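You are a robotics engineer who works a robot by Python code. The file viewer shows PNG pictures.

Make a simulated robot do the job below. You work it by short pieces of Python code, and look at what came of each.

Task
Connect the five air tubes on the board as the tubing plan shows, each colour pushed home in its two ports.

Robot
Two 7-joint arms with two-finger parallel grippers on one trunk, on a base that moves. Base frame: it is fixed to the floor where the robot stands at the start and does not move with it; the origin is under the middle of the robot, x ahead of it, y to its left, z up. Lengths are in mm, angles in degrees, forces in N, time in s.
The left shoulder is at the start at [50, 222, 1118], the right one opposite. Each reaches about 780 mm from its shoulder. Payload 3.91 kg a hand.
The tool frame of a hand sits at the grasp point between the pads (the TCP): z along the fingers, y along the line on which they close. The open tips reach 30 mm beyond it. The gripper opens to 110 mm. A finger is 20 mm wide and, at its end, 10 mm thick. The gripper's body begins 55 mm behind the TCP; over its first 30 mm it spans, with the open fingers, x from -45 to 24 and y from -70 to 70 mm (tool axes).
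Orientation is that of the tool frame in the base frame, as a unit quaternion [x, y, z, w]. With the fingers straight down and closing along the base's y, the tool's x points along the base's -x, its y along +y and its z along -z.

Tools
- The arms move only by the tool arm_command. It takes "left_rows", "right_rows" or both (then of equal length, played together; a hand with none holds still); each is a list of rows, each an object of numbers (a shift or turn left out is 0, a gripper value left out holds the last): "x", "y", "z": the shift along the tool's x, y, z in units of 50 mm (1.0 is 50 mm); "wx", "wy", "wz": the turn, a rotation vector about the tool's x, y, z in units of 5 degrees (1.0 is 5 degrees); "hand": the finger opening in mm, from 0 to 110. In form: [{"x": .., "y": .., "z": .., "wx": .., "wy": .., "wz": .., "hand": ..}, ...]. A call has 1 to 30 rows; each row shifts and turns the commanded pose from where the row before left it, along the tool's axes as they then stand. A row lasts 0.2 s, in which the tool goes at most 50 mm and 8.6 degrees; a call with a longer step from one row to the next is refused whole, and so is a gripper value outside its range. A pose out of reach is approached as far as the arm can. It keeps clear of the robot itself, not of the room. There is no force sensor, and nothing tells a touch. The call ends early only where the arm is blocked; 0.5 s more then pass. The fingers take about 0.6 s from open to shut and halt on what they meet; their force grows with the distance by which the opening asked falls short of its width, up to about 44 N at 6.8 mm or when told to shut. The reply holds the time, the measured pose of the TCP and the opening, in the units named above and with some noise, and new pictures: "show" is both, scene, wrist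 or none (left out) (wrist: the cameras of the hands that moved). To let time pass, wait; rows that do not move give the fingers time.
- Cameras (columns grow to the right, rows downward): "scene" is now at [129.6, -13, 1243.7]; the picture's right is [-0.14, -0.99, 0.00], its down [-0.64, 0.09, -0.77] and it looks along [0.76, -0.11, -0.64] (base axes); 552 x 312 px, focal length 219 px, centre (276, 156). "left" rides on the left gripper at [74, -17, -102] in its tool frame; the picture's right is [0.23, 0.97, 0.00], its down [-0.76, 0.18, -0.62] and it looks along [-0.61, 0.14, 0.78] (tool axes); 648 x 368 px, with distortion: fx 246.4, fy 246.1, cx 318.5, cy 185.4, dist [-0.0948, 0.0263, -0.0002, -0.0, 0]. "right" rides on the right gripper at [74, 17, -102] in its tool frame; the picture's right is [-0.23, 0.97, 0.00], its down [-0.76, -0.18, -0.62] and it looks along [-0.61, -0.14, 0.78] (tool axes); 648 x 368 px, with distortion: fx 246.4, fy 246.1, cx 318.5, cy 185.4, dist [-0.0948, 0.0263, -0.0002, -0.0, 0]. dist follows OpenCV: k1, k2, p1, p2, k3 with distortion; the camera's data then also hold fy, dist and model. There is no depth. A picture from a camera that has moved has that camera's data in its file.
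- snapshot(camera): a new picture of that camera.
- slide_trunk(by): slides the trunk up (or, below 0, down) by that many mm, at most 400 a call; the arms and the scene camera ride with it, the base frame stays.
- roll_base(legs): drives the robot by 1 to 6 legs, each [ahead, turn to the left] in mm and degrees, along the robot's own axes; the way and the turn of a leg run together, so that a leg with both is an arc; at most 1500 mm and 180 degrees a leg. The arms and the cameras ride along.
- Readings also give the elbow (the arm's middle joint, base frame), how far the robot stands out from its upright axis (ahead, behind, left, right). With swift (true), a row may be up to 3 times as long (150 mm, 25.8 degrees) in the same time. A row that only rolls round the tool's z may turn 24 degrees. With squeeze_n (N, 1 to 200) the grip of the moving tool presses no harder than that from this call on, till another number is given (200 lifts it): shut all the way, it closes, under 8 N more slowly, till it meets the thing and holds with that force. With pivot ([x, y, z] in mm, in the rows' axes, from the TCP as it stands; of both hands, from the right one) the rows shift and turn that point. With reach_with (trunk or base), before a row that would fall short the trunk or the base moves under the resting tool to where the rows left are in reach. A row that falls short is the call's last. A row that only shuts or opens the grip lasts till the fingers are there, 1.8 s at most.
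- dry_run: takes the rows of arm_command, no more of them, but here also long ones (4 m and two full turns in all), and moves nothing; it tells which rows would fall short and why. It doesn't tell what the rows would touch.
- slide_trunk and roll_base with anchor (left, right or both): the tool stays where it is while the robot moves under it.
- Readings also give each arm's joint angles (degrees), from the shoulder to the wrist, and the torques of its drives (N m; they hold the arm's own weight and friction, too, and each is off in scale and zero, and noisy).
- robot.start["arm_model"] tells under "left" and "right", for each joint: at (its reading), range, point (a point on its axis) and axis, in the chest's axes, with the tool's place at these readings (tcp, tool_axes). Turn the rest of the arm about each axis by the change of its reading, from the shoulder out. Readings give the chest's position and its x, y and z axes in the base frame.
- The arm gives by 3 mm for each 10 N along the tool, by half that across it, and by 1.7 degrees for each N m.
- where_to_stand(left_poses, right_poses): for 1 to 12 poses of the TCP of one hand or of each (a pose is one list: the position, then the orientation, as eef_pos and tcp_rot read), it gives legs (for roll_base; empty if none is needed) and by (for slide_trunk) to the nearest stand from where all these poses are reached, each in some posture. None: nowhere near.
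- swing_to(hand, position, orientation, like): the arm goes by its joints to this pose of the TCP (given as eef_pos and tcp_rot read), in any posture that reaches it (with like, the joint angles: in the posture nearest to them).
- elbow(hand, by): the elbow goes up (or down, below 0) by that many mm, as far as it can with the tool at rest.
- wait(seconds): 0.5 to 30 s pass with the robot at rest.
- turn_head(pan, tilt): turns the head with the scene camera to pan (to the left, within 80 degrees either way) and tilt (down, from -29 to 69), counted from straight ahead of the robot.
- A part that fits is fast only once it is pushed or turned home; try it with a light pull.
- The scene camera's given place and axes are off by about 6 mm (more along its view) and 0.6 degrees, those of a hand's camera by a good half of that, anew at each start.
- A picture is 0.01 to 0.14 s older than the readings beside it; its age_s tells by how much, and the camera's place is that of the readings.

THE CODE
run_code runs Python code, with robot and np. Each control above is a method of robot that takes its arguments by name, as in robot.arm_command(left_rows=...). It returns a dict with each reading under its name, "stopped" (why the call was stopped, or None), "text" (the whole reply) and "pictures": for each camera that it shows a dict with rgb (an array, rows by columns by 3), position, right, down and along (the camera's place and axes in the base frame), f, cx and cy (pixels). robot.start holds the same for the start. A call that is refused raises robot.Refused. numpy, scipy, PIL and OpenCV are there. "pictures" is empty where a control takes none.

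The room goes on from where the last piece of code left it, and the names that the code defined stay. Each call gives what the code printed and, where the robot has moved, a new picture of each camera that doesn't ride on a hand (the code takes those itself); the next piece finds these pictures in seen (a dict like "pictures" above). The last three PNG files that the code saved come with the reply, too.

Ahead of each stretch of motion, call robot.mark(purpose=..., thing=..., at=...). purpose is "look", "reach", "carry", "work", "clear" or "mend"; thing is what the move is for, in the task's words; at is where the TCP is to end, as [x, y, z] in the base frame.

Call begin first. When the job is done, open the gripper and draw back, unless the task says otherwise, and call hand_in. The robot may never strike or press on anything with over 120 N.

Request:
begin()

```text
The code runs in /workdir/runs/start0.
t: 0.0
left_eef_pos: [300.8, 161.1, 1092.3]
left_tcp_rot: [-0.001, 1.0, -0.001, 0.0]
left_gripper_width: 110.0
left_joint angles: [117.6, 49.2, -83.8, 125.0, 120.8, -100.9, 79.9]
left_joint torques: [7.88, -2.49, 6.44, -3.51, 0.06, 0.01, 0.01]
left_elbow: [234.1, 433.5, 1215.4]
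right_eef_pos: [309.8, -142.9, 1091.3]
right_tcp_rot: [0.0, 1.0, 0.0, 0.0]
right_gripper_width: 110.0
right_joint angles: [101.3, 42.1, -66.7, 122.5, -64.9, 110.6, -93.2]
right_joint torques: [9.03, 1.26, 3.9, -1.57, -0.09, -0.08, -0.02]
right_elbow: [277.1, -410.2, 1171.5]
trunk travel left (down, up): [-360.0, 122.0]
robot x, y, heading: [1.7, -0.5, 0.0]
stands out: [357.0, 293.0, 496.0, 476.0]
chest position: [0.2, -0.5, 1119.5]
chest axes: [[1.0, 0.0, 0.0], [0.0, 1.0, 0.0], [0.0, 0.0, 1.0]]
head pan, tilt: [-8.3, 40.0]
at 0 s; pictures: scene
```

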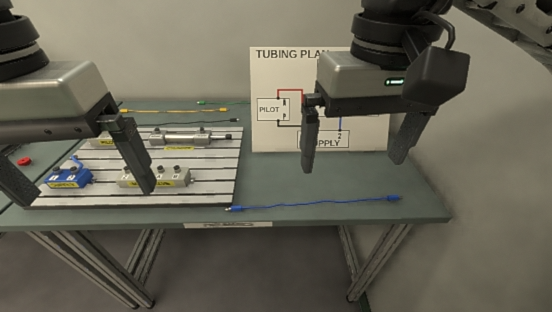

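```python
from PIL import Image
import cv2, json
print(robot.start.keys())
print(robot.start['text'])
print(robot.start['arm_model'])
def save(p, name, s=2):
    im = Image.fromarray(p['rgb']); im = im.resize((im.width*s, im.height*s), Image.LANCZOS); im.save(name)
P={}
for c in ['scene','left','right']:
    r = robot.snapshot(camera=c)
    p = r['pictures'][c]; P[c]=p
    print(c, {k:v for k,v in p.items() if k!='rgb'})
    save(p, f'{c}.png', 3 if c=='scene' else 2)
```

```text
dict_keys(['stopped', 'text', 't', 'left_eef_pos', 'left_tcp_rot', 'left_gripper_width', 'left_joint angles', 'left_joint torques', 'left_elbow', 'right_eef_pos', 'right_tcp_rot', 'right_gripper_width', 'right_joint angles', 'right_joint torques', 'right_elbow', 'trunk travel left (down, up)', 'robot x, y, heading', 'stands out', 'chest position', 'chest axes', 'head pan, tilt', 'pictures', 'arm_model'])
t: 0.0
left_eef_pos: [300.8, 161.1, 1092.3]
left_tcp_rot: [-0.001, 1.0, -0.001, 0.0]
left_gripper_width: 110.0
left_joint angles: [117.6, 49.2, -83.8, 125.0, 120.8, -100.9, 79.9]
left_joint torques: [7.88, -2.49, 6.44, -3.51, 0.06, 0.01, 0.01]
left_elbow: [234.1, 433.5, 1215.4]
right_eef_pos: [309.8, -142.9, 1091.3]
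right_tcp_rot: [0.0, 1.0, 0.0, 0.0]
right_gripper_width: 110.0
right_joint angles: [101.3, 42.1, -66.7, 122.5, -64.9, 110.6, -93.2]
right_joint torques: [9.03, 1.26, 3.9, -1.57, -0.09, -0.08, -0.02]
right_elbow: [277.1, -410.2, 1171.5]
trunk travel left (down, up): [-360.0, 122.0]
robot x, y, heading: [1.7, -0.5, 0.0]
stands out: [357.0, 293.0, 496.0, 476.0]
chest position: [0.2, -0.5, 1119.5]
chest axes: [[1.0, 0.0, 0.0], [0.0, 1.0, 0.0], [0.0, 0.0, 1.0]]
head pan, tilt: [-8.3, 40.0]
{'left': {'at': [117.61, 49.24, -83.84, 124.98, 120.78, -100.91, 79.88], 'range': [[-66.0, 170.0], [-23.0, 147.0], [-147.0, 147.0], [2.0, 144.0], [-164.0, 164.0], [-115.0, 115.0], [-172.0, 172.0]], 'point': [[50.0, 157.8, 0.0], [50.0, 222.2, 0.0], [101.7, 289.9, 27.0], [234.5, 434.7, 98.9], [267.2, 350.6, 126.5], [301.3, 161.4, 163.8], [301.3, 161.3, 108.8]], 'axis': [[0.0, -1.0, 0.0], [-0.4635, 0.0, 0.8861], [-0.5786, -0.7574, -0.3026], [0.5329, -0.0701, -0.8433], [-0.1743, 0.9661, -0.1905], [-0.9841, -0.1776, -0.0002], [-0.0004, 0.0011, 1.0]], 'slides': [False, False, False, False, False, False, False], 'tcp': [301.4, 161.2, -26.2], 'tool_axes': [[-1.0, -0.002, -0.0004], [-0.002, 1.0, -0.0011], [0.0004, -0.0011, -1.0]]}, 'right': {'at': [101.33, 42.12, -66.67, 122.51, -64.94, 110.56, -93.23], 'range': [[-66.0, 170.0], [-23.0, 147.0], [-147.0, 147.0], [2.0, 144.0], [-164.0, 164.0], [-115.0, 115.0], [-172.0, 172.0]], 'point': [[50.0, -157.8, 0.0], [50.0, -222.2, 0.0], [114.9, -282.1, 13.0], [277.0, -408.2, 53.6], [299.7, -326.0, 93.9], [310.0, -143.0, 162.6], [310.1, -143.0, 107.6]], 'axis': [[0.0, -1.0, 0.0], [0.1965, 0.0, -0.9805], [0.7273, -0.6706, 0.1458], [-0.4409, -0.2937, 0.8482], [0.0526, 0.9348, 0.3511], [-0.9984, 0.0563, -0.0001], [0.0001, 0.0, -1.0]], 'slides': [False, False, False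, False, False, False, False], 'tcp': [310.1, -143.0, -27.4], 'tool_axes': [[-1.0, 0.0, -0.0001], [0.0, 1.0, 0.0], [0.0001, 0.0, -1.0]]}}
scene {'position': array([ 129.6,  -13. , 1243.7]), 'right': array([-0.1439, -0.9896,  0.    ]), 'down': array([-0.6356,  0.0924, -0.7665]), 'along': array([ 0.7585, -0.1103, -0.6422]), 'f': 219.2, 'cx': 276.0, 'cy': 156.0, 'age_s': 0.113}
left {'position': array([ 225.9,  144.5, 1194. ]), 'right': array([-0.2286,  0.9735, -0.0021]), 'down': array([0.7614, 0.1802, 0.6227]), 'along': array([ 0.6066,  0.1407, -0.7825]), 'f': 246.4, 'cx': 318.5, 'cy': 185.4, 'fy': 246.1, 'dist': array([-0.0948,  0.0263, -0.0002, -0.    ,  0.    ]), 'model': 'radial', 'age_s': 0.124}
right {'position': array([ 236. , -125.2, 1192.6]), 'right': array([2.267e-01, 9.739e-01, 3.000e-04]), 'down': array([ 0.7617, -0.1775,  0.6231]), 'along': array([ 0.6069, -0.1411, -0.7821]), 'f': 246.4, 'cx': 318.5, 'cy': 185.4, 'fy': 246.1, 'dist': array([-0.0948,  0.0263, -0.0002, -0.    ,  0.    ]), 'model': 'radial', 'age_s': 0.113}
at 0 s; pictures: scene.png, left.png, right.png
```

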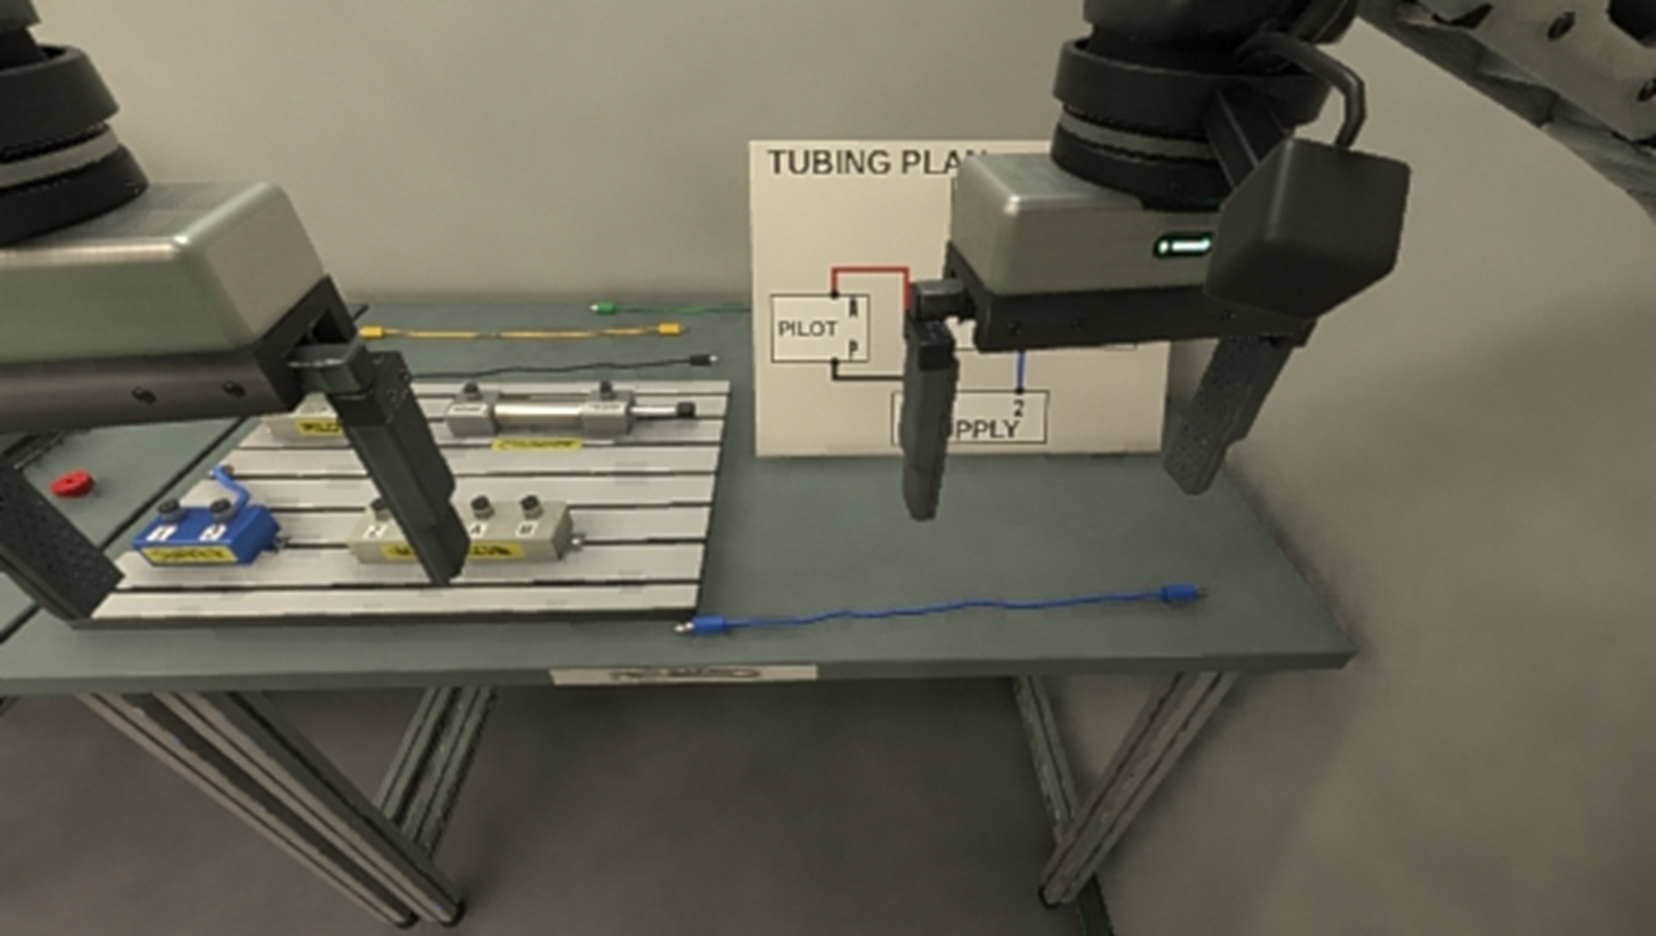

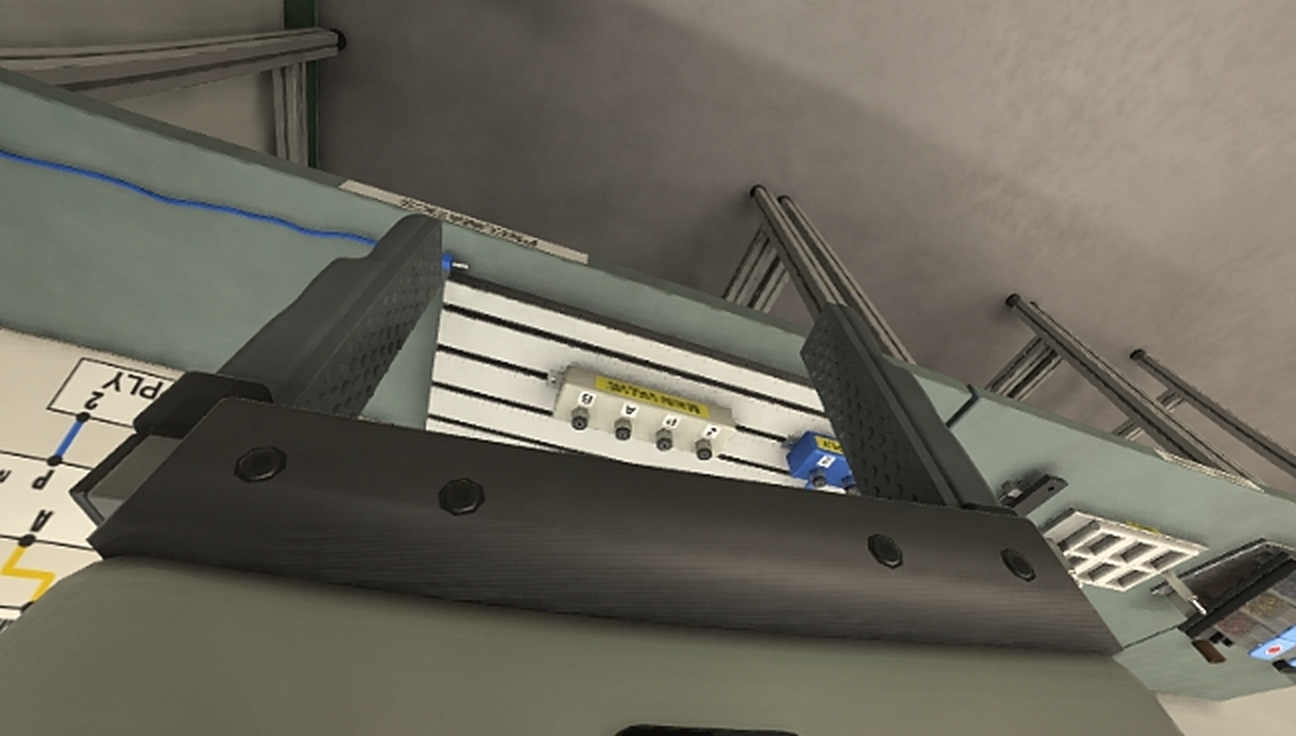

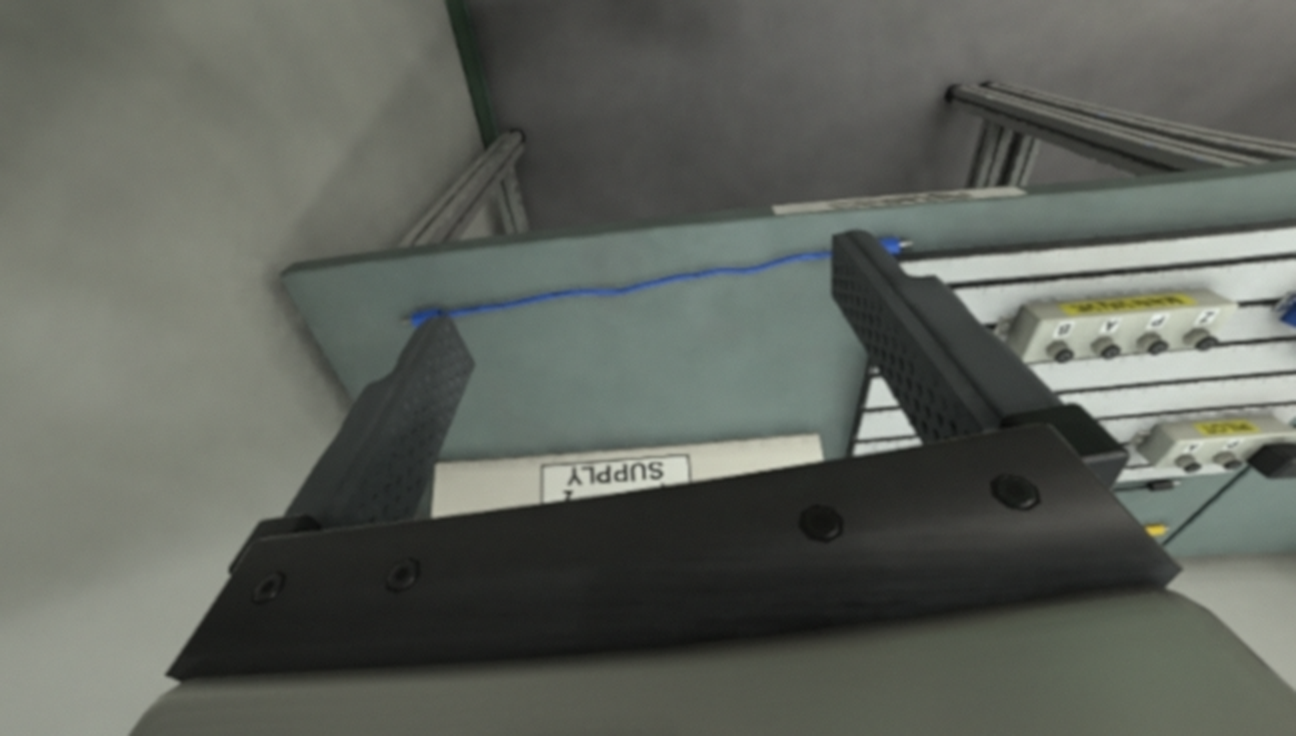

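```python
from scipy.spatial.transform import Rotation as Rot
from scipy.optimize import least_squares
def K(p): return np.array([[p['f'],0,p['cx']],[0,p.get('fy',p['f']),p['cy']],[0,0,1.]])
def Rc(p):
    M=np.array([p['right'],p['down'],p['along']]).T
    u,s,vt=np.linalg.svd(M); return u@vt
def ray(p,u,v):
    if 'dist' in p:
        xy=cv2.undistortPointsIter(np.array([[[u,v]]],float),K(p),np.array(p['dist']),None,None,(3,100,1e-10))[0,0]
    else: xy=[(u-p['cx'])/p['f'],(v-p['cy'])/p['f']]
    d=Rc(p)@np.array([xy[0],xy[1],1.]); return np.array(p['position'],float),d/np.linalg.norm(d)
def proj(p,X):
    X=np.atleast_2d(np.array(X,float)); c=(X-p['position'])@Rc(p)
    x=c[:,0]/c[:,2]; y=c[:,1]/c[:,2]
    if 'dist' in p:
        k1,k2,p1,p2,k3=p['dist']; r2=x*x+y*y; f=1+k1*r2+k2*r2**2+k3*r2**3
        x,y=x*f+2*p1*x*y+p2*(r2+2*x*x), y*f+p1*(r2+2*y*y)+2*p2*x*y
    return np.c_[p['f']*x+p['cx'],p.get('fy',p['f'])*y+p['cy']]
def onz(p,u,v,z):
    o,d=ray(p,u,v); return o+d*(z-o[2])/d[2]
def tri(obs):
    A=np.zeros((3,3));b=np.zeros(3)
    for p,u,v in obs:
        o,d=ray(p,u,v);M=np.eye(3)-np.outer(d,d);A+=M;b+=M@o
    X=np.linalg.solve(A,b)
    return X.round(1),[ (proj(p,X)[0]-[u,v]).round(1) for p,u,v in obs]
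S,L,R=P['scene'],P['left'],P['right']
print('blue tip',tri([(S,678/3,629/3),(L,467/2,266/2),(R,911/2,245/2)]))
print('B',tri([(S,531/3,502/3),(L,579/2,422/2),(R,1063/2,354/2)]))
print('A',tri([(S,480/3,503/3),(L,623/2,431/2),(R,1110/2,350/2)]))
print('Z',tri([(S,378/3,505/3),(L,704/2,452/2),(R,1206/2,342/2)]))
print('table corner',tri([(S,1354/3,650/3),(R,283/2,274/2)]))
print('plan bl',tri([(S,756/3,456/3),(R,819/2,435/2)]))
print('blue r',tri([(S,1207/3,593/3),(R,404/2,320/2)]))
def avg(cam,n=8):
    ps=[robot.snapshot(camera=cam)['pictures'][cam] for i in range(n)]
    p=dict(ps[-1]); p['rgb']=np.mean([q['rgb'].astype(float) for q in ps],0).round().astype(np.uint8)
    for k in ['position','right','down','along']: p[k]=np.mean([q[k] for q in ps],0)
    print('pos sd',np.std([q['position'] for q in ps],0).round(2), 'pix sd', np.std([q['rgb'].astype(float) for q in ps],0).mean().round(2))
    return p
S0=avg('scene');L0=avg('left');R0=avg('right')
def crop(p,box,name,s=6,grid=None):
    x0,y0,x1,y1=box
    im=Image.fromarray(p['rgb']).crop(box).resize(((x1-x0)*s,(y1-y0)*s),Image.BICUBIC); im.save(name)
crop(S0,(0,80,260,230),'a.png',6)
```

```text
blue tip (array([434.6,  51.4, 838.7]), [array([1.3, 1.8]), array([-0.3,  3.4]), array([ 1.6, -1.3])])
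B (array([533.6, 163. , 889.6]), [array([0. , 1.8]), array([-0.7,  2. ]), array([0.5, 0.3])])
A (array([538. , 202.6, 889.1]), [array([-0.1,  2.1]), array([-1. ,  2.7]), array([ 0.3, -0.2])])
Z (array([547.9, 281.3, 888.7]), [array([-0.2,  1.9]), array([-0.9,  2.5]), array([ 0.3, -0.2])])
table corner (array([ 338.4, -417.4,  862.1]), [array([ 5.7, -0.8]), array([ 7., -1.])])
plan bl (array([669. , -15.7, 811.5]), [array([0.1, 0.2]), array([0.2, 0.3])])
blue r (array([ 417. , -369. ,  831.5]), [array([4.2, 0.5]), array([5.3, 0.6])])
pos sd [0. 0. 0.] pix sd 0.69
pos sd [0. 0. 0.] pix sd 3.37
pos sd [0. 0. 0.] pix sd 4.3
at 0 s; pictures: a.png
```

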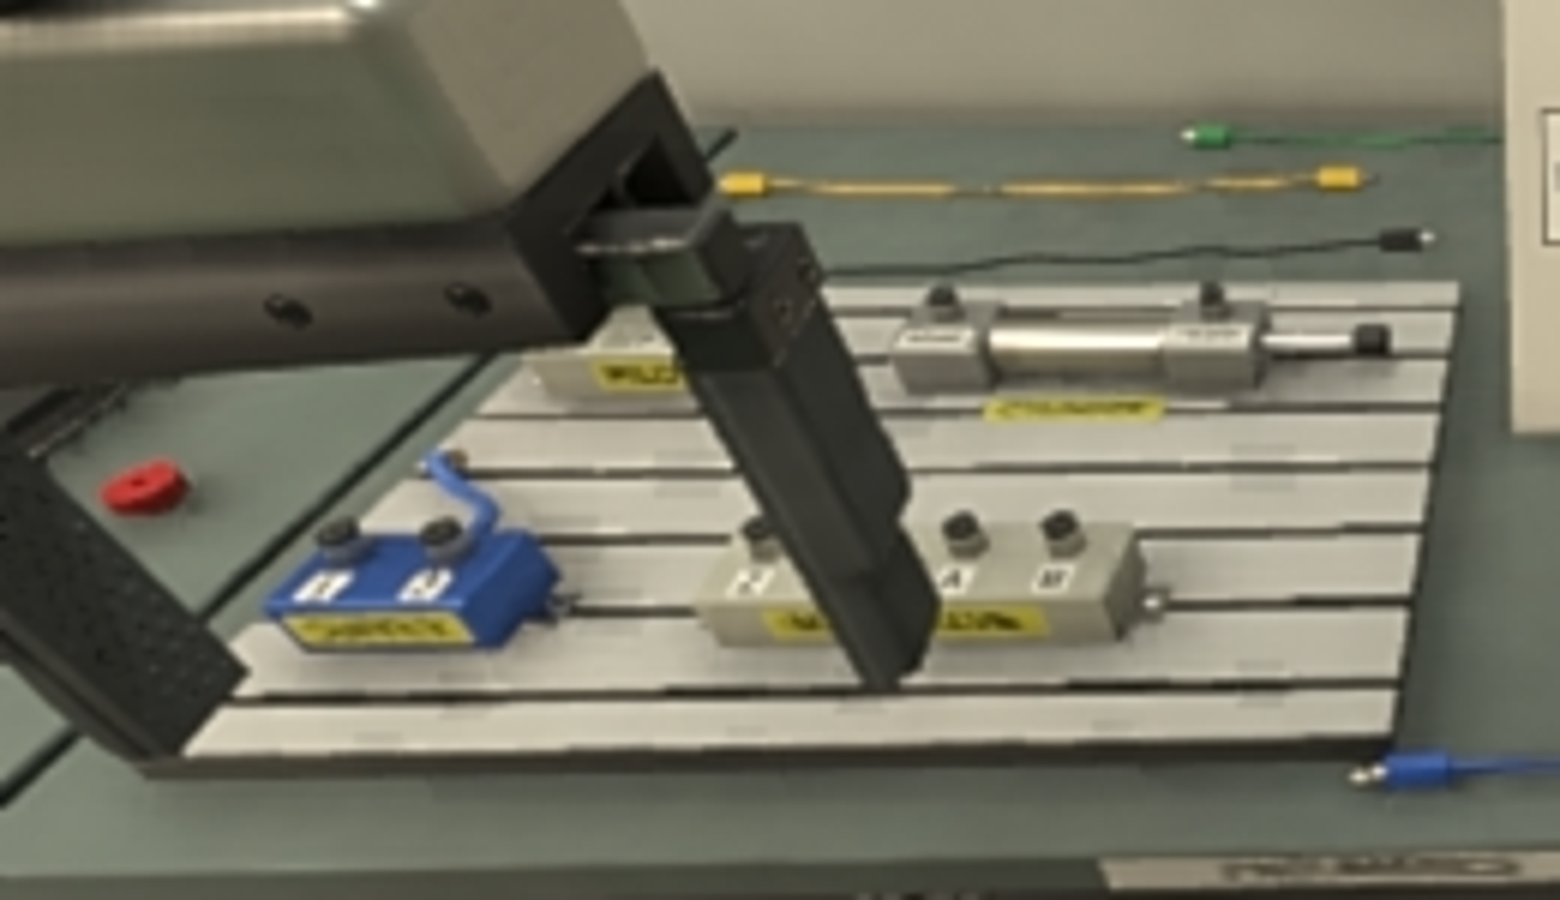

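```python
def c6(u,v): return (u/6-0.5, 80+v/6-0.5)
for n,(u,v),z in [('green L',(1210,135),830),('yellow L',(742,183),830),('yellow R',(1340,178),830),('black R',(1400,240),830),('blue L',(1420,770),830),
  ('board FL',(140,765),845),('board FR',(1392,735),845),('board BR',(1457,283),845),('S1',(338,530),887),('S2',(440,530),887),('Z',(762,525),887),('A',(960,522),887),('B',(1058,520),887),('cylL',(940,295),890),('cylR',(1210,292),890),
  ('table back',(1100,122),822),('table front',(700,865),822),('table front2',(20,878),822),('red thing',(145,487),830)]:
    print(n,onz(S0,*c6(u,v),z).round())
print('plan', onz(S0,756/3,456/3,822), onz(S0,1160/3,452/3,822))
crop(L0,(100,80,460,260),'a.png',4)
crop(R0,(400,80,648,300),'b.png',5)
crop(L0,(0,150,100,330),'c.png',5)
```

```text
green L [1009.  174.  830.]
yellow L [982. 468. 830.]
yellow R [933.  82. 830.]
black R [847.  43. 830.]
blue L [448.  33. 830.]
board FL [507. 499. 845.]
board FR [454.  42. 845.]
board BR [769.   9. 845.]
S1 [583. 451. 887.]
S2 [577. 411. 887.]
Z [562. 285. 887.]
A [552. 208. 887.]
B [548. 169. 887.]
cylL [723. 258. 890.]
cylR [706. 127. 890.]
table back [1059.  258.  822.]
table front [450. 294. 822.]
table front2 [479. 535. 822.]
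red thing [702. 635. 830.]
plan [657.09094903 -15.44127319 822.        ] [ 603.87381276 -426.96940959  822.        ]
at 0 s; pictures: a.png, b.png, c.png
```

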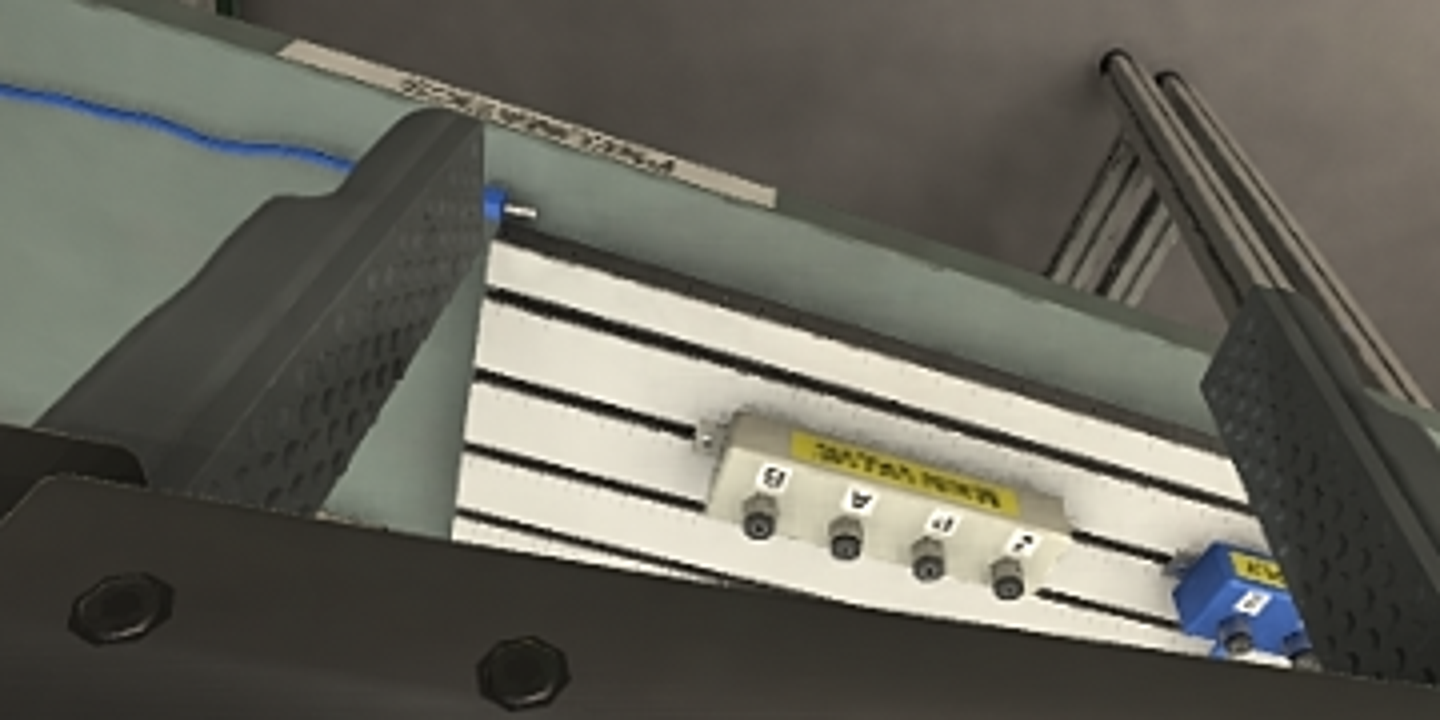

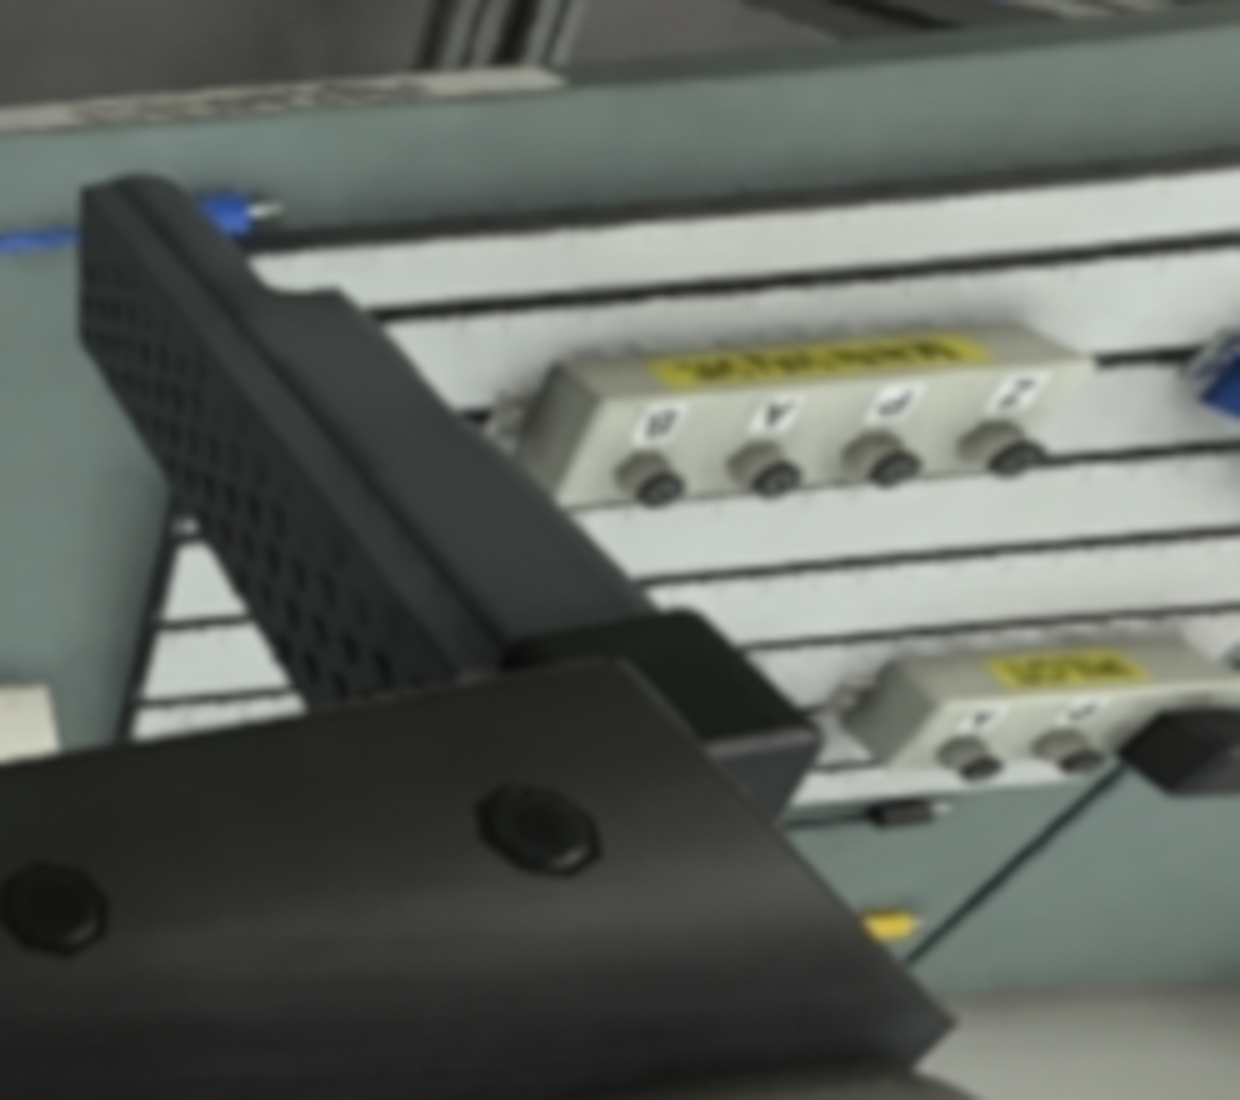

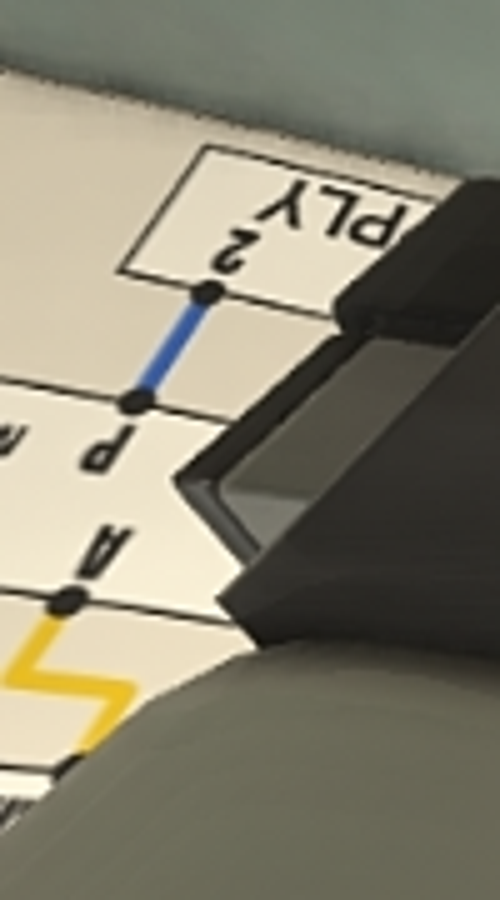

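```python
AM=robot.start['arm_model']
def rotm(a,t):
    a=np.array(a,float);a/=np.linalg.norm(a);c,s=np.cos(t),np.sin(t)
    Kx=np.array([[0,-a[2],a[1]],[a[2],0,-a[0]],[-a[1],a[0],0]]);return np.eye(3)+s*Kx+(1-c)*Kx@Kx
def fk(h,q,full=False):
    m=AM[h];Rm=np.eye(3);t=np.zeros(3);pts=[];axs=[]
    for i in range(7):
        p=np.array(m['point'][i]);pts.append(Rm@p+t);axs.append(Rm@np.array(m['axis'][i]))
        r=rotm(m['axis'][i],np.radians(q[i]-m['at'][i]))
        t=t+Rm@(p-r@p);Rm=Rm@r
    pos=Rm@np.array(m['tcp'])+t;Rt=Rm@np.array(m['tool_axes']).T
    return (pos,Rt,np.array(pts),np.array(axs)) if full else (pos,Rt)
def ik(h,pos,Rt,q0,it=60,mar=4):
    rg=np.array(AM[h]['range']);lo,hi=rg[:,0]+mar,rg[:,1]-mar;q=np.clip(np.array(q0,float),lo,hi)
    for k in range(it):
        p,Rr,pts,axs=fk(h,q,True)
        e=np.r_[(pos-p)/200,Rot.from_matrix(Rt@Rr.T).as_rotvec()]
        if np.linalg.norm(e)<1e-3:break
        J=np.vstack([np.cross(axs,p-pts).T/200,axs.T])
        n=np.linalg.norm(e); e2=e*min(1,0.4/n)
        for _ in range(3):
            dq=np.degrees(J.T@np.linalg.solve(J@J.T+0.003*np.eye(6),e2))
            bad=((q+dq<lo)&(q<=lo+1e-6))|((q+dq>hi)&(q>=hi-1e-6))
            if not bad.any():break
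            J[:,bad]=0
        q=np.clip(q+dq,lo,hi)
    return q,np.linalg.norm(e[:3])*200,np.degrees(np.linalg.norm(e[3:]))
def unit(v): v=np.array(v,float);return v/np.linalg.norm(v)
def Rz(d): return rotm([0,0,1],np.radians(d))
def toolR(a,side,th,typ):
    # a: plug axis (toward tip); side: unit vector across a along which the fingers point; th angle between fingers and a
    a=unit(a);s=unit(np.array(side)-a*np.dot(side,a));t=np.radians(th)
    z=np.cos(t)*a+np.sin(t)*s; x=(np.sin(t)*a-np.cos(t)*s)*(1 if typ=='U' else -1)
    return np.c_[x,np.cross(z,x),z]
def tochest(X,Rt,base):
    bx,by,hd,cz=base;M=Rz(hd);return M.T@(np.array(X,float)-[bx,by,cz]),M.T@Rt
rng=np.random.default_rng(0)
def sols(h,X,Rt,base,n=12):
    p,Rr=tochest(X,Rt,base);out=[];rg=np.array(AM[h]['range'])
    for k in range(n):
        q0=AM[h]['at'] if k==0 else rng.uniform(rg[:,0]*.8,rg[:,1]*.8)
        q,e1,e2=ik(h,p,Rr,q0)
        if e1<1 and e2<1: out.append(q.round())
    return out
b0=(0,0,0,1119.5)
for h,X,a in [('left',[445,33,850],[.12,1,0]),('right',[410,-345,850],[-.12,-1,0])]:
  for typ in 'UD':
    for th in (45,60):
        Rt=toolR(a,[0,0,-1],th,typ);s=sols(h,X,Rt,b0,6)
        print(h,typ,th,[list(map(int,q)) for q in s[:3]])
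b1=(150,280,-7,1119.5)
for h,X,sd in [('left',[570,411,930],[1,-.4,0]),('right',[550,245,930],[1,.2,0])]:
  for typ in 'UD':
    for th in (45,60):
        Rt=toolR([0,0,-1],sd,th,typ);s=sols(h,X,Rt,b1,6)
        print(h,typ,th,[list(map(int,q)) for q in s[:3]])
```

```text
left U 45 [[87, -11, -115, 65, 82, -108, -22]]
left U 60 [[88, -1, -109, 75, 83, -100, -20], [78, 1, -94, 75, 68, -110, -23]]
left D 45 [[91, -13, -121, 65, 89, -104, 159], [85, -10, -112, 65, 78, -111, 158]]
left D 60 [[93, -3, -115, 75, 90, -94, 160], [87, 0, -107, 75, 81, -101, 159]]
right U 45 [[22, -18, 14, 102, -70, -102, -119], [83, 47, -107, 102, 61, -110, -26]]
right U 60 [[-62, 143, 28, 106, -91, 70, 156], [75, 56, -91, 105, -118, 105, 147], [67, 55, -81, 105, -122, 109, 145]]
right D 45 [[84, 47, -109, 102, -118, 110, -25], [93, 44, -120, 102, -112, 104, -22], [22, -18, 13, 102, -69, -102, 62]]
right D 60 [[78, 56, -94, 105, -117, 103, -32], [27, -19, 22, 105, -60, -107, 55], [84, 55, -103, 105, 67, -100, 149]]
left U 45 []
left U 60 []
left D 45 []
left D 60 []
right U 45 [[83, 21, -96, 126, -145, 86, -90], [15, -10, -40, 126, -15, -102, 15], [8, -19, -36, 126, -22, -98, 4]]
right U 60 [[101, 13, -121, 130, -160, 83, -61], [-1, -13, -39, 130, -24, -76, 7], [46, 20, -74, 130, -3, -92, 64]]
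right D 45 [[71, 21, -85, 126, -151, 92, 80], [8, -19, -36, 126, 158, 98, 4], [39, 11, -58, 126, 8, -103, -131]]
right D 60 [[101, 13, -121, 130, -160, 83, 119], [101, 13, -121, 130, -160, 83, 119], [106, 10, -124, 130, 22, -81, -56]]
at 0 s; pictures: none, as the robot has not moved
```

```python
from scipy.interpolate import PchipInterpolator
from scipy.spatial.transform import Slerp, RotationSpline
ST={'r':robot.start}
def meas(h,r=None):
    r=r or ST['r'];return np.array(r[h+'_eef_pos'],float),Rot.from_quat(r[h+'_tcp_rot']).as_matrix()
CMD={h:meas(h) for h in('left','right')}
HAND={'left':110.,'right':110.}
def ang(A,B): return np.degrees(Rot.from_matrix(A.T@B).magnitude())
def curve(h,wps,v=40,w=7.5):
    Ps=[CMD[h][0]]+[np.array(p,float) for p,_ in wps];Rs=[CMD[h][1]]
    for _,r in wps: Rs.append(Rs[-1] if r is None else r)
    t=[0]
    for i in range(1,len(Ps)): t.append(t[-1]+max(np.linalg.norm(Ps[i]-Ps[i-1])/v,ang(Rs[i-1],Rs[i])/w,1e-3))
    t=np.array(t);fp=PchipInterpolator(t,np.array(Ps));sl=Slerp(t,Rot.from_matrix(np.array(Rs)))
    tt=np.linspace(0,t[-1],400);pp=fp(tt);rr=sl(tt)
    ds=np.maximum(np.linalg.norm(np.diff(pp,axis=0),axis=1)/v,np.degrees((rr[:-1].inv()*rr[1:]).magnitude())/w)+1e-9
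    s=np.r_[0,np.cumsum(ds)]
    return s[-1],(lambda u:(fp(np.interp(u*s[-1],s,tt)),sl(np.clip(np.interp(u*s[-1],s,tt),0,t[-1])).as_matrix()))
def prof(n):
    k=np.arange(n)+.5;vel=np.minimum(1,np.minimum(k,n-k)/1.5);return np.cumsum(vel)/vel.sum()
def plan(left=None,right=None,lh=None,rh=None,v=40,w=7.5,hfrac=(0,0.7)):
    cs={h:curve(h,x,v,w) for h,x in(('left',left),('right',right)) if x}
    T=max(c[0] for c in cs.values());n=int(np.ceil(T+1.4)) if T>0.6 else 1
    us=prof(n);out={}
    for h,(T_,f) in cs.items():
        p0,R0_=CMD[h];rows=[];poses=[];g=lh if h=='left' else rh
        for i,u in enumerate(us):
            p,Rr=f(min(u,1));d=R0_.T@(p-p0)/50;wv=np.degrees(Rot.from_matrix(R0_.T@Rr).as_rotvec())/5
            row=dict(zip(['x','y','z','wx','wy','wz'],map(float,np.r_[d,wv])))
            if g is not None:
                fr=np.clip(((i+1)/n-hfrac[0])/(hfrac[1]-hfrac[0]),0,1)
                if fr>0: row['hand']=float(g)
            rows.append(row);poses.append((p,Rr));p0,R0_=p,Rr
        out[h]=(rows,poses,g)
    return out
def dry(pl):
    n=len(next(iter(pl.values()))[0])
    if n>30:
        kw={}
        for h,(rows,poses,g) in pl.items():
            p0,R0_=CMD[h];rr=[]
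            for p,Rr in poses[(n-1)%2::2]:
                rr.append(dict(zip(['x','y','z','wx','wy','wz'],map(float,np.r_[R0_.T@(p-p0)/50,np.degrees(Rot.from_matrix(R0_.T@Rr).as_rotvec())/5]))));p0,R0_=p,Rr
            kw[h+'_rows']=rr
    else: kw={h+'_rows':x[0] for h,x in pl.items()}
    r=robot.dry_run(**kw);print(n,'rows:',r['text']);return r
def status(r=None,hs=('left','right')):
    r=r or ST['r']
    for h in hs:
        p,Rr=meas(h,r);print(h,p,'err',(p-CMD[h][0]).round(1),'rot',np.degrees(Rot.from_matrix(Rr@CMD[h][1].T).as_rotvec()).round(2),'w',r[h+'_gripper_width'],'q',np.round(r[h+'_joint angles']).astype(int).tolist(),'elb',np.round(r[h+'_elbow']).astype(int).tolist())
    print('t',r['t'],'chest',r['chest position'],'base',r['robot x, y, heading'],'stopped',r['stopped'])
def run(pl,quiet=False,**kw):
    n=len(next(iter(pl.values()))[0]);k=int(np.ceil(n/30));m=int(np.ceil(n/k))
    for i in range(0,n,m):
        r=robot.arm_command(**{h+'_rows':x[0][i:i+m] for h,x in pl.items()},**kw);ST['r']=r
        for h,x in pl.items():
            CMD[h]=x[1][min(i+m,n)-1]
            if x[2] is not None: HAND[h]=x[2]
        if r['stopped']:
            print('STOPPED',r['text']);break
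    if not quiet: status(r,list(pl))
    return r
aL=unit([.12,1,0])
R_pickL=toolR(aL,[0,0,-1],45,'U'); R_pickR=toolR(-aL,[0,0,-1],45,'U')
pl=plan(right=[([425,5,960],R_pickL)],left=[([440,400,1070],R_pickR)],rh=45,lh=45)
r=dry(pl);print(r.keys())
```

```text
16 rows: every row is in reach
dict_keys(['stopped', 'text', 'every row is in reach', 'pictures'])
at 0 s; pictures: scene
```

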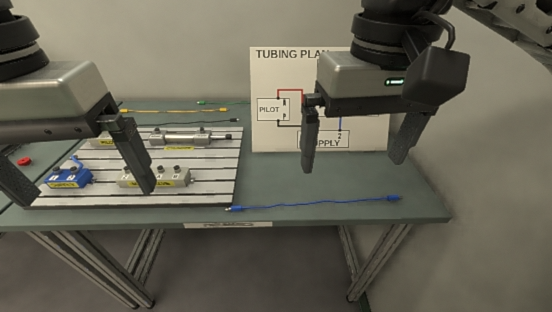

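```python
def sim(h,wps,base,q0=None,start=None,step=12,show=True):
    q=np.array(q0 if q0 is not None else ST['r'][h+'_joint angles'],float);p0,R0_=start or CMD[h];worst=0;out=[]
    for p,Rr in wps:
        p=np.array(p,float);Rr=R0_ if Rr is None else Rr;sl=Slerp([0,1],Rot.from_matrix([R0_,Rr]));w=0
        for u in np.linspace(0,1,step+1)[1:]:
            q,e1,e2=ik(h,*tochest(p0+(p-p0)*u,sl(u).as_matrix(),base),q,it=25);w=max(w,e1,e2)
        el=fk(h,q,True)[2][3];el=Rz(base[2])@el+[base[0],base[1],base[3]]
        if show: print(h,p.round(),q.round().astype(int).tolist(),'worst',round(w,1),'elb',el.round())
        p0,R0_=p,Rr;worst=max(worst,w)
    return q,worst
def Rins(yaw,th=45): return toolR([0,0,-1],Rz(yaw)@[1,0,0],th,'U')
sim('right',[([425,5,960],R_pickL),([440,12,848],None),([440,40,930],None),([530,230,980],Rins(30)),([530,230,920],None)],b0)
sim('left',[([440,400,1070],R_pickR),([470,-60,950],None),([470,-60,848],None),([470,-40,950],None),([555,411,980],Rins(-7)),([555,411,920],None)],b0)
```

```text
right [425.   5. 960.] [76, 38, -78, 109, -87, 53, -17] worst 0.0 elb [ 291. -390. 1065.]
right [440.  12. 848.] [65, 34, -84, 99, -93, 44, -27] worst 0.1 elb [ 285. -372. 1013.]
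right [440.  40. 930.] [74, 31, -81, 102, -91, 50, -17] worst 0.1 elb [ 307. -357. 1049.]
right [530. 230. 980.] [98, -19, -102, 59, -115, 53, -118] worst 0.0 elb [ 324. -109. 1153.]
right [530. 230. 920.] [88, -19, -103, 57, -125, 52, -116] worst 0.2 elb [ 325. -107. 1108.]
left [ 440.  400. 1070.] [104, 68, -94, 64, 137, -106, 90] worst 0.0 elb [ 176.  491. 1150.]
left [470. -60. 950.] [93, 22, -100, 84, 127, -47, 129] worst 0.0 elb [ 334.  314. 1129.]
left [470. -60. 848.] [81, 19, -103, 78, 125, -41, 120] worst 0.1 elb [ 333.  302. 1070.]
left [470. -40. 950.] [93, 25, -100, 86, 128, -48, 127] worst 0.1 elb [ 328.  331. 1128.]
left [555. 411. 980.] [107, 75, -111, 95, 80, -41, 19] worst 0.1 elb [ 144.  504. 1140.]
left [555. 411. 920.] [100, 73, -115, 94, 75, -32, 24] worst 0.0 elb [ 153.  502. 1129.]
at 0 s; pictures: none, as the robot has not moved
```

```python
robot.mark(purpose='reach',thing='blue tube',at=[425,5,960])
run(pl)
V={}
def avg(cam,n=6):
    ps=[robot.snapshot(camera=cam) for i in range(n)];ST['r']=ps[-1]
    rs=ps;ps=[r['pictures'][cam] for r in ps]
    p=dict(ps[-1]); p['rgb']=np.mean([q['rgb'].astype(float) for q in ps],0).round().astype(np.uint8)
    for k in ['position','right','down','along']: p[k]=np.mean([q[k] for q in ps],0)
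    p['cam']=cam;p['base']=rs[-1]['robot x, y, heading']
    if cam!='scene':
        p['tcp']=np.mean([r[cam+'_eef_pos'] for r in rs],0);p['Rt']=Rot.from_quat([r[cam+'_tcp_rot'] for r in rs]).mean().as_matrix();p['w']=rs[-1][cam+'_gripper_width']
        p['sd']=np.std([r[cam+'_eef_pos'] for r in rs],0)
    return p
V['S0'],V['L0'],V['R0']=S0,L0,R0
for k,c in (('S0','scene'),('L0','left'),('R0','right')):
    V[k]['cam']=c;V[k]['base']=robot.start['robot x, y, heading']
    if c!='scene': V[k]['tcp'],V[k]['Rt']=meas(c,robot.start);V[k]['w']=110
V['S1'],V['L1'],V['R1']=avg('scene'),avg('left'),avg('right')
print(V['L1']['sd'],V['R1']['sd'],V['R1']['tcp'],V['L1']['tcp'])
save(V['S1'],'a.png',3);save(V['L1'],'b.png',2);save(V['R1'],'c.png',2)
```

```text
left [ 438.3  400.3 1071.2] err [-1.7  0.3  1.2] rot [ 0.01  0.   -0.35] w 45.1 q [102, 68, -90, 64, 135, -106, 90] elb [175, 490, 1148]
right [425.6   5.4 958.8] err [ 0.6  0.4 -1.2] rot [ 0.28  0.06 -0.33] w 45.1 q [81, 38, -84, 109, -84, 48, -17] elb [295, -395, 1084]
t 3.7 chest [0.6, -0.3, 1122.4] base [1.7, -0.5, 0.0] stopped None
Traceback (most recent call last):
  File "code7", line 19, in <module>
    V['S1'],V['L1'],V['R1']=avg('scene'),avg('left'),avg('right')
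                            ~~~^^^^^^^^^
  File "code7", line 10, in avg
    p['cam']=cam;p['base']=rs[-1]['robot x, y, heading']
                           ~~~~~~^^^^^^^^^^^^^^^^^^^^^^^
KeyError: 'robot x, y, heading'
at 4 s; pictures: scene
```

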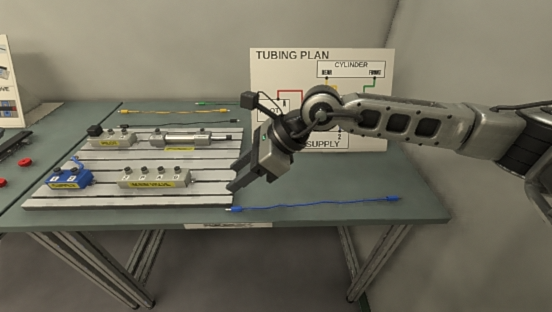

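```python
r=robot.snapshot(camera='right');print(r.keys(),r['text'],{k:v for k,v in r['pictures']['right'].items() if k!='rgb'})
ST['r']=robot.wait(seconds=0.5);status()
_run=run
def avg(cam,n=6):
    ps=[robot.snapshot(camera=cam)['pictures'][cam] for i in range(n)]
    p=dict(ps[-1]); p['rgb']=np.mean([q['rgb'].astype(float) for q in ps],0).round().astype(np.uint8)
    for k in ['position','right','down','along']: p[k]=np.mean([q[k] for q in ps],0)
    p['cam']=cam;p['base']=ST['r']['robot x, y, heading'];p['sd']=np.std([q['position'] for q in ps],0)
    if cam!='scene':
        p['tcp'],p['Rt']=meas(cam);p['w']=ST['r'][cam+'_gripper_width'];p['cmd']=CMD[cam]
    return p
V['S1'],V['L1'],V['R1']=avg('scene'),avg('left'),avg('right')
for k in ['L0','L1','R0','R1']:
    p=V[k];print(k,p.get('sd'),(p['Rt'].T@(p['position']-p['tcp'])).round(2),(p['Rt'].T@Rc(p)).round(4).tolist())
save(V['S1'],'a.png',3);save(V['L1'],'b.png',2);save(V['R1'],'c.png',2)
```

```text
dict_keys(['stopped', 'text', 'taken', 'pictures']) taken {'position': array([ 440.4,  -16.5, 1084.3]), 'right': array([ 0.9457, -0.28  , -0.165 ]), 'down': array([-0.2987, -0.9489, -0.1018]), 'along': array([-0.128 ,  0.1454, -0.981 ]), 'f': 246.4, 'cx': 318.5, 'cy': 185.4, 'fy': 246.1, 'dist': array([-0.0948,  0.0263, -0.0002, -0.    ,  0.    ]), 'model': 'radial', 'age_s': 0.107}
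left [ 438.4  400.3 1071. ] err [-1.6  0.3  1. ] rot [ 0.04  0.03 -0.28] w 45.1 q [102, 68, -90, 64, 135, -106, 90] elb [175, 490, 1148]
right [425.5   5.3 958.8] err [ 0.5  0.3 -1.2] rot [ 0.15  0.14 -0.29] w 45.1 q [81, 38, -84, 109, -84, 48, -17] elb [295, -395, 1084]
t 4.2 chest [0.7, -0.2, 1122.4] base [1.7, -0.5, 0.0] stopped None
L0 None [  74.93  -16.65 -101.67] [[0.2267, -0.7618, -0.6069], [0.974, 0.1774, 0.1411], [0.0002, -0.6231, 0.7822]]
L1 [5.68434189e-14 0.00000000e+00 0.00000000e+00] [  72.16  -16.87 -102.92] [[0.2287, -0.7598, -0.6086], [0.9735, 0.1789, 0.1425], [0.0006, -0.625, 0.7806]]
R0 None [  73.8   17.7 -101.3] [[-0.2267, -0.7617, -0.6069], [0.974, -0.1775, -0.1411], [-0.0003, -0.6231, 0.7821]]
R1 [0. 0. 0.] [  74.94   17.05 -102.53] [[-0.227, -0.7627, -0.6057], [0.9739, -0.1769, -0.1422], [0.0013, -0.6221, 0.7829]]
at 4 s; pictures: scene, a.png, b.png, c.png
```

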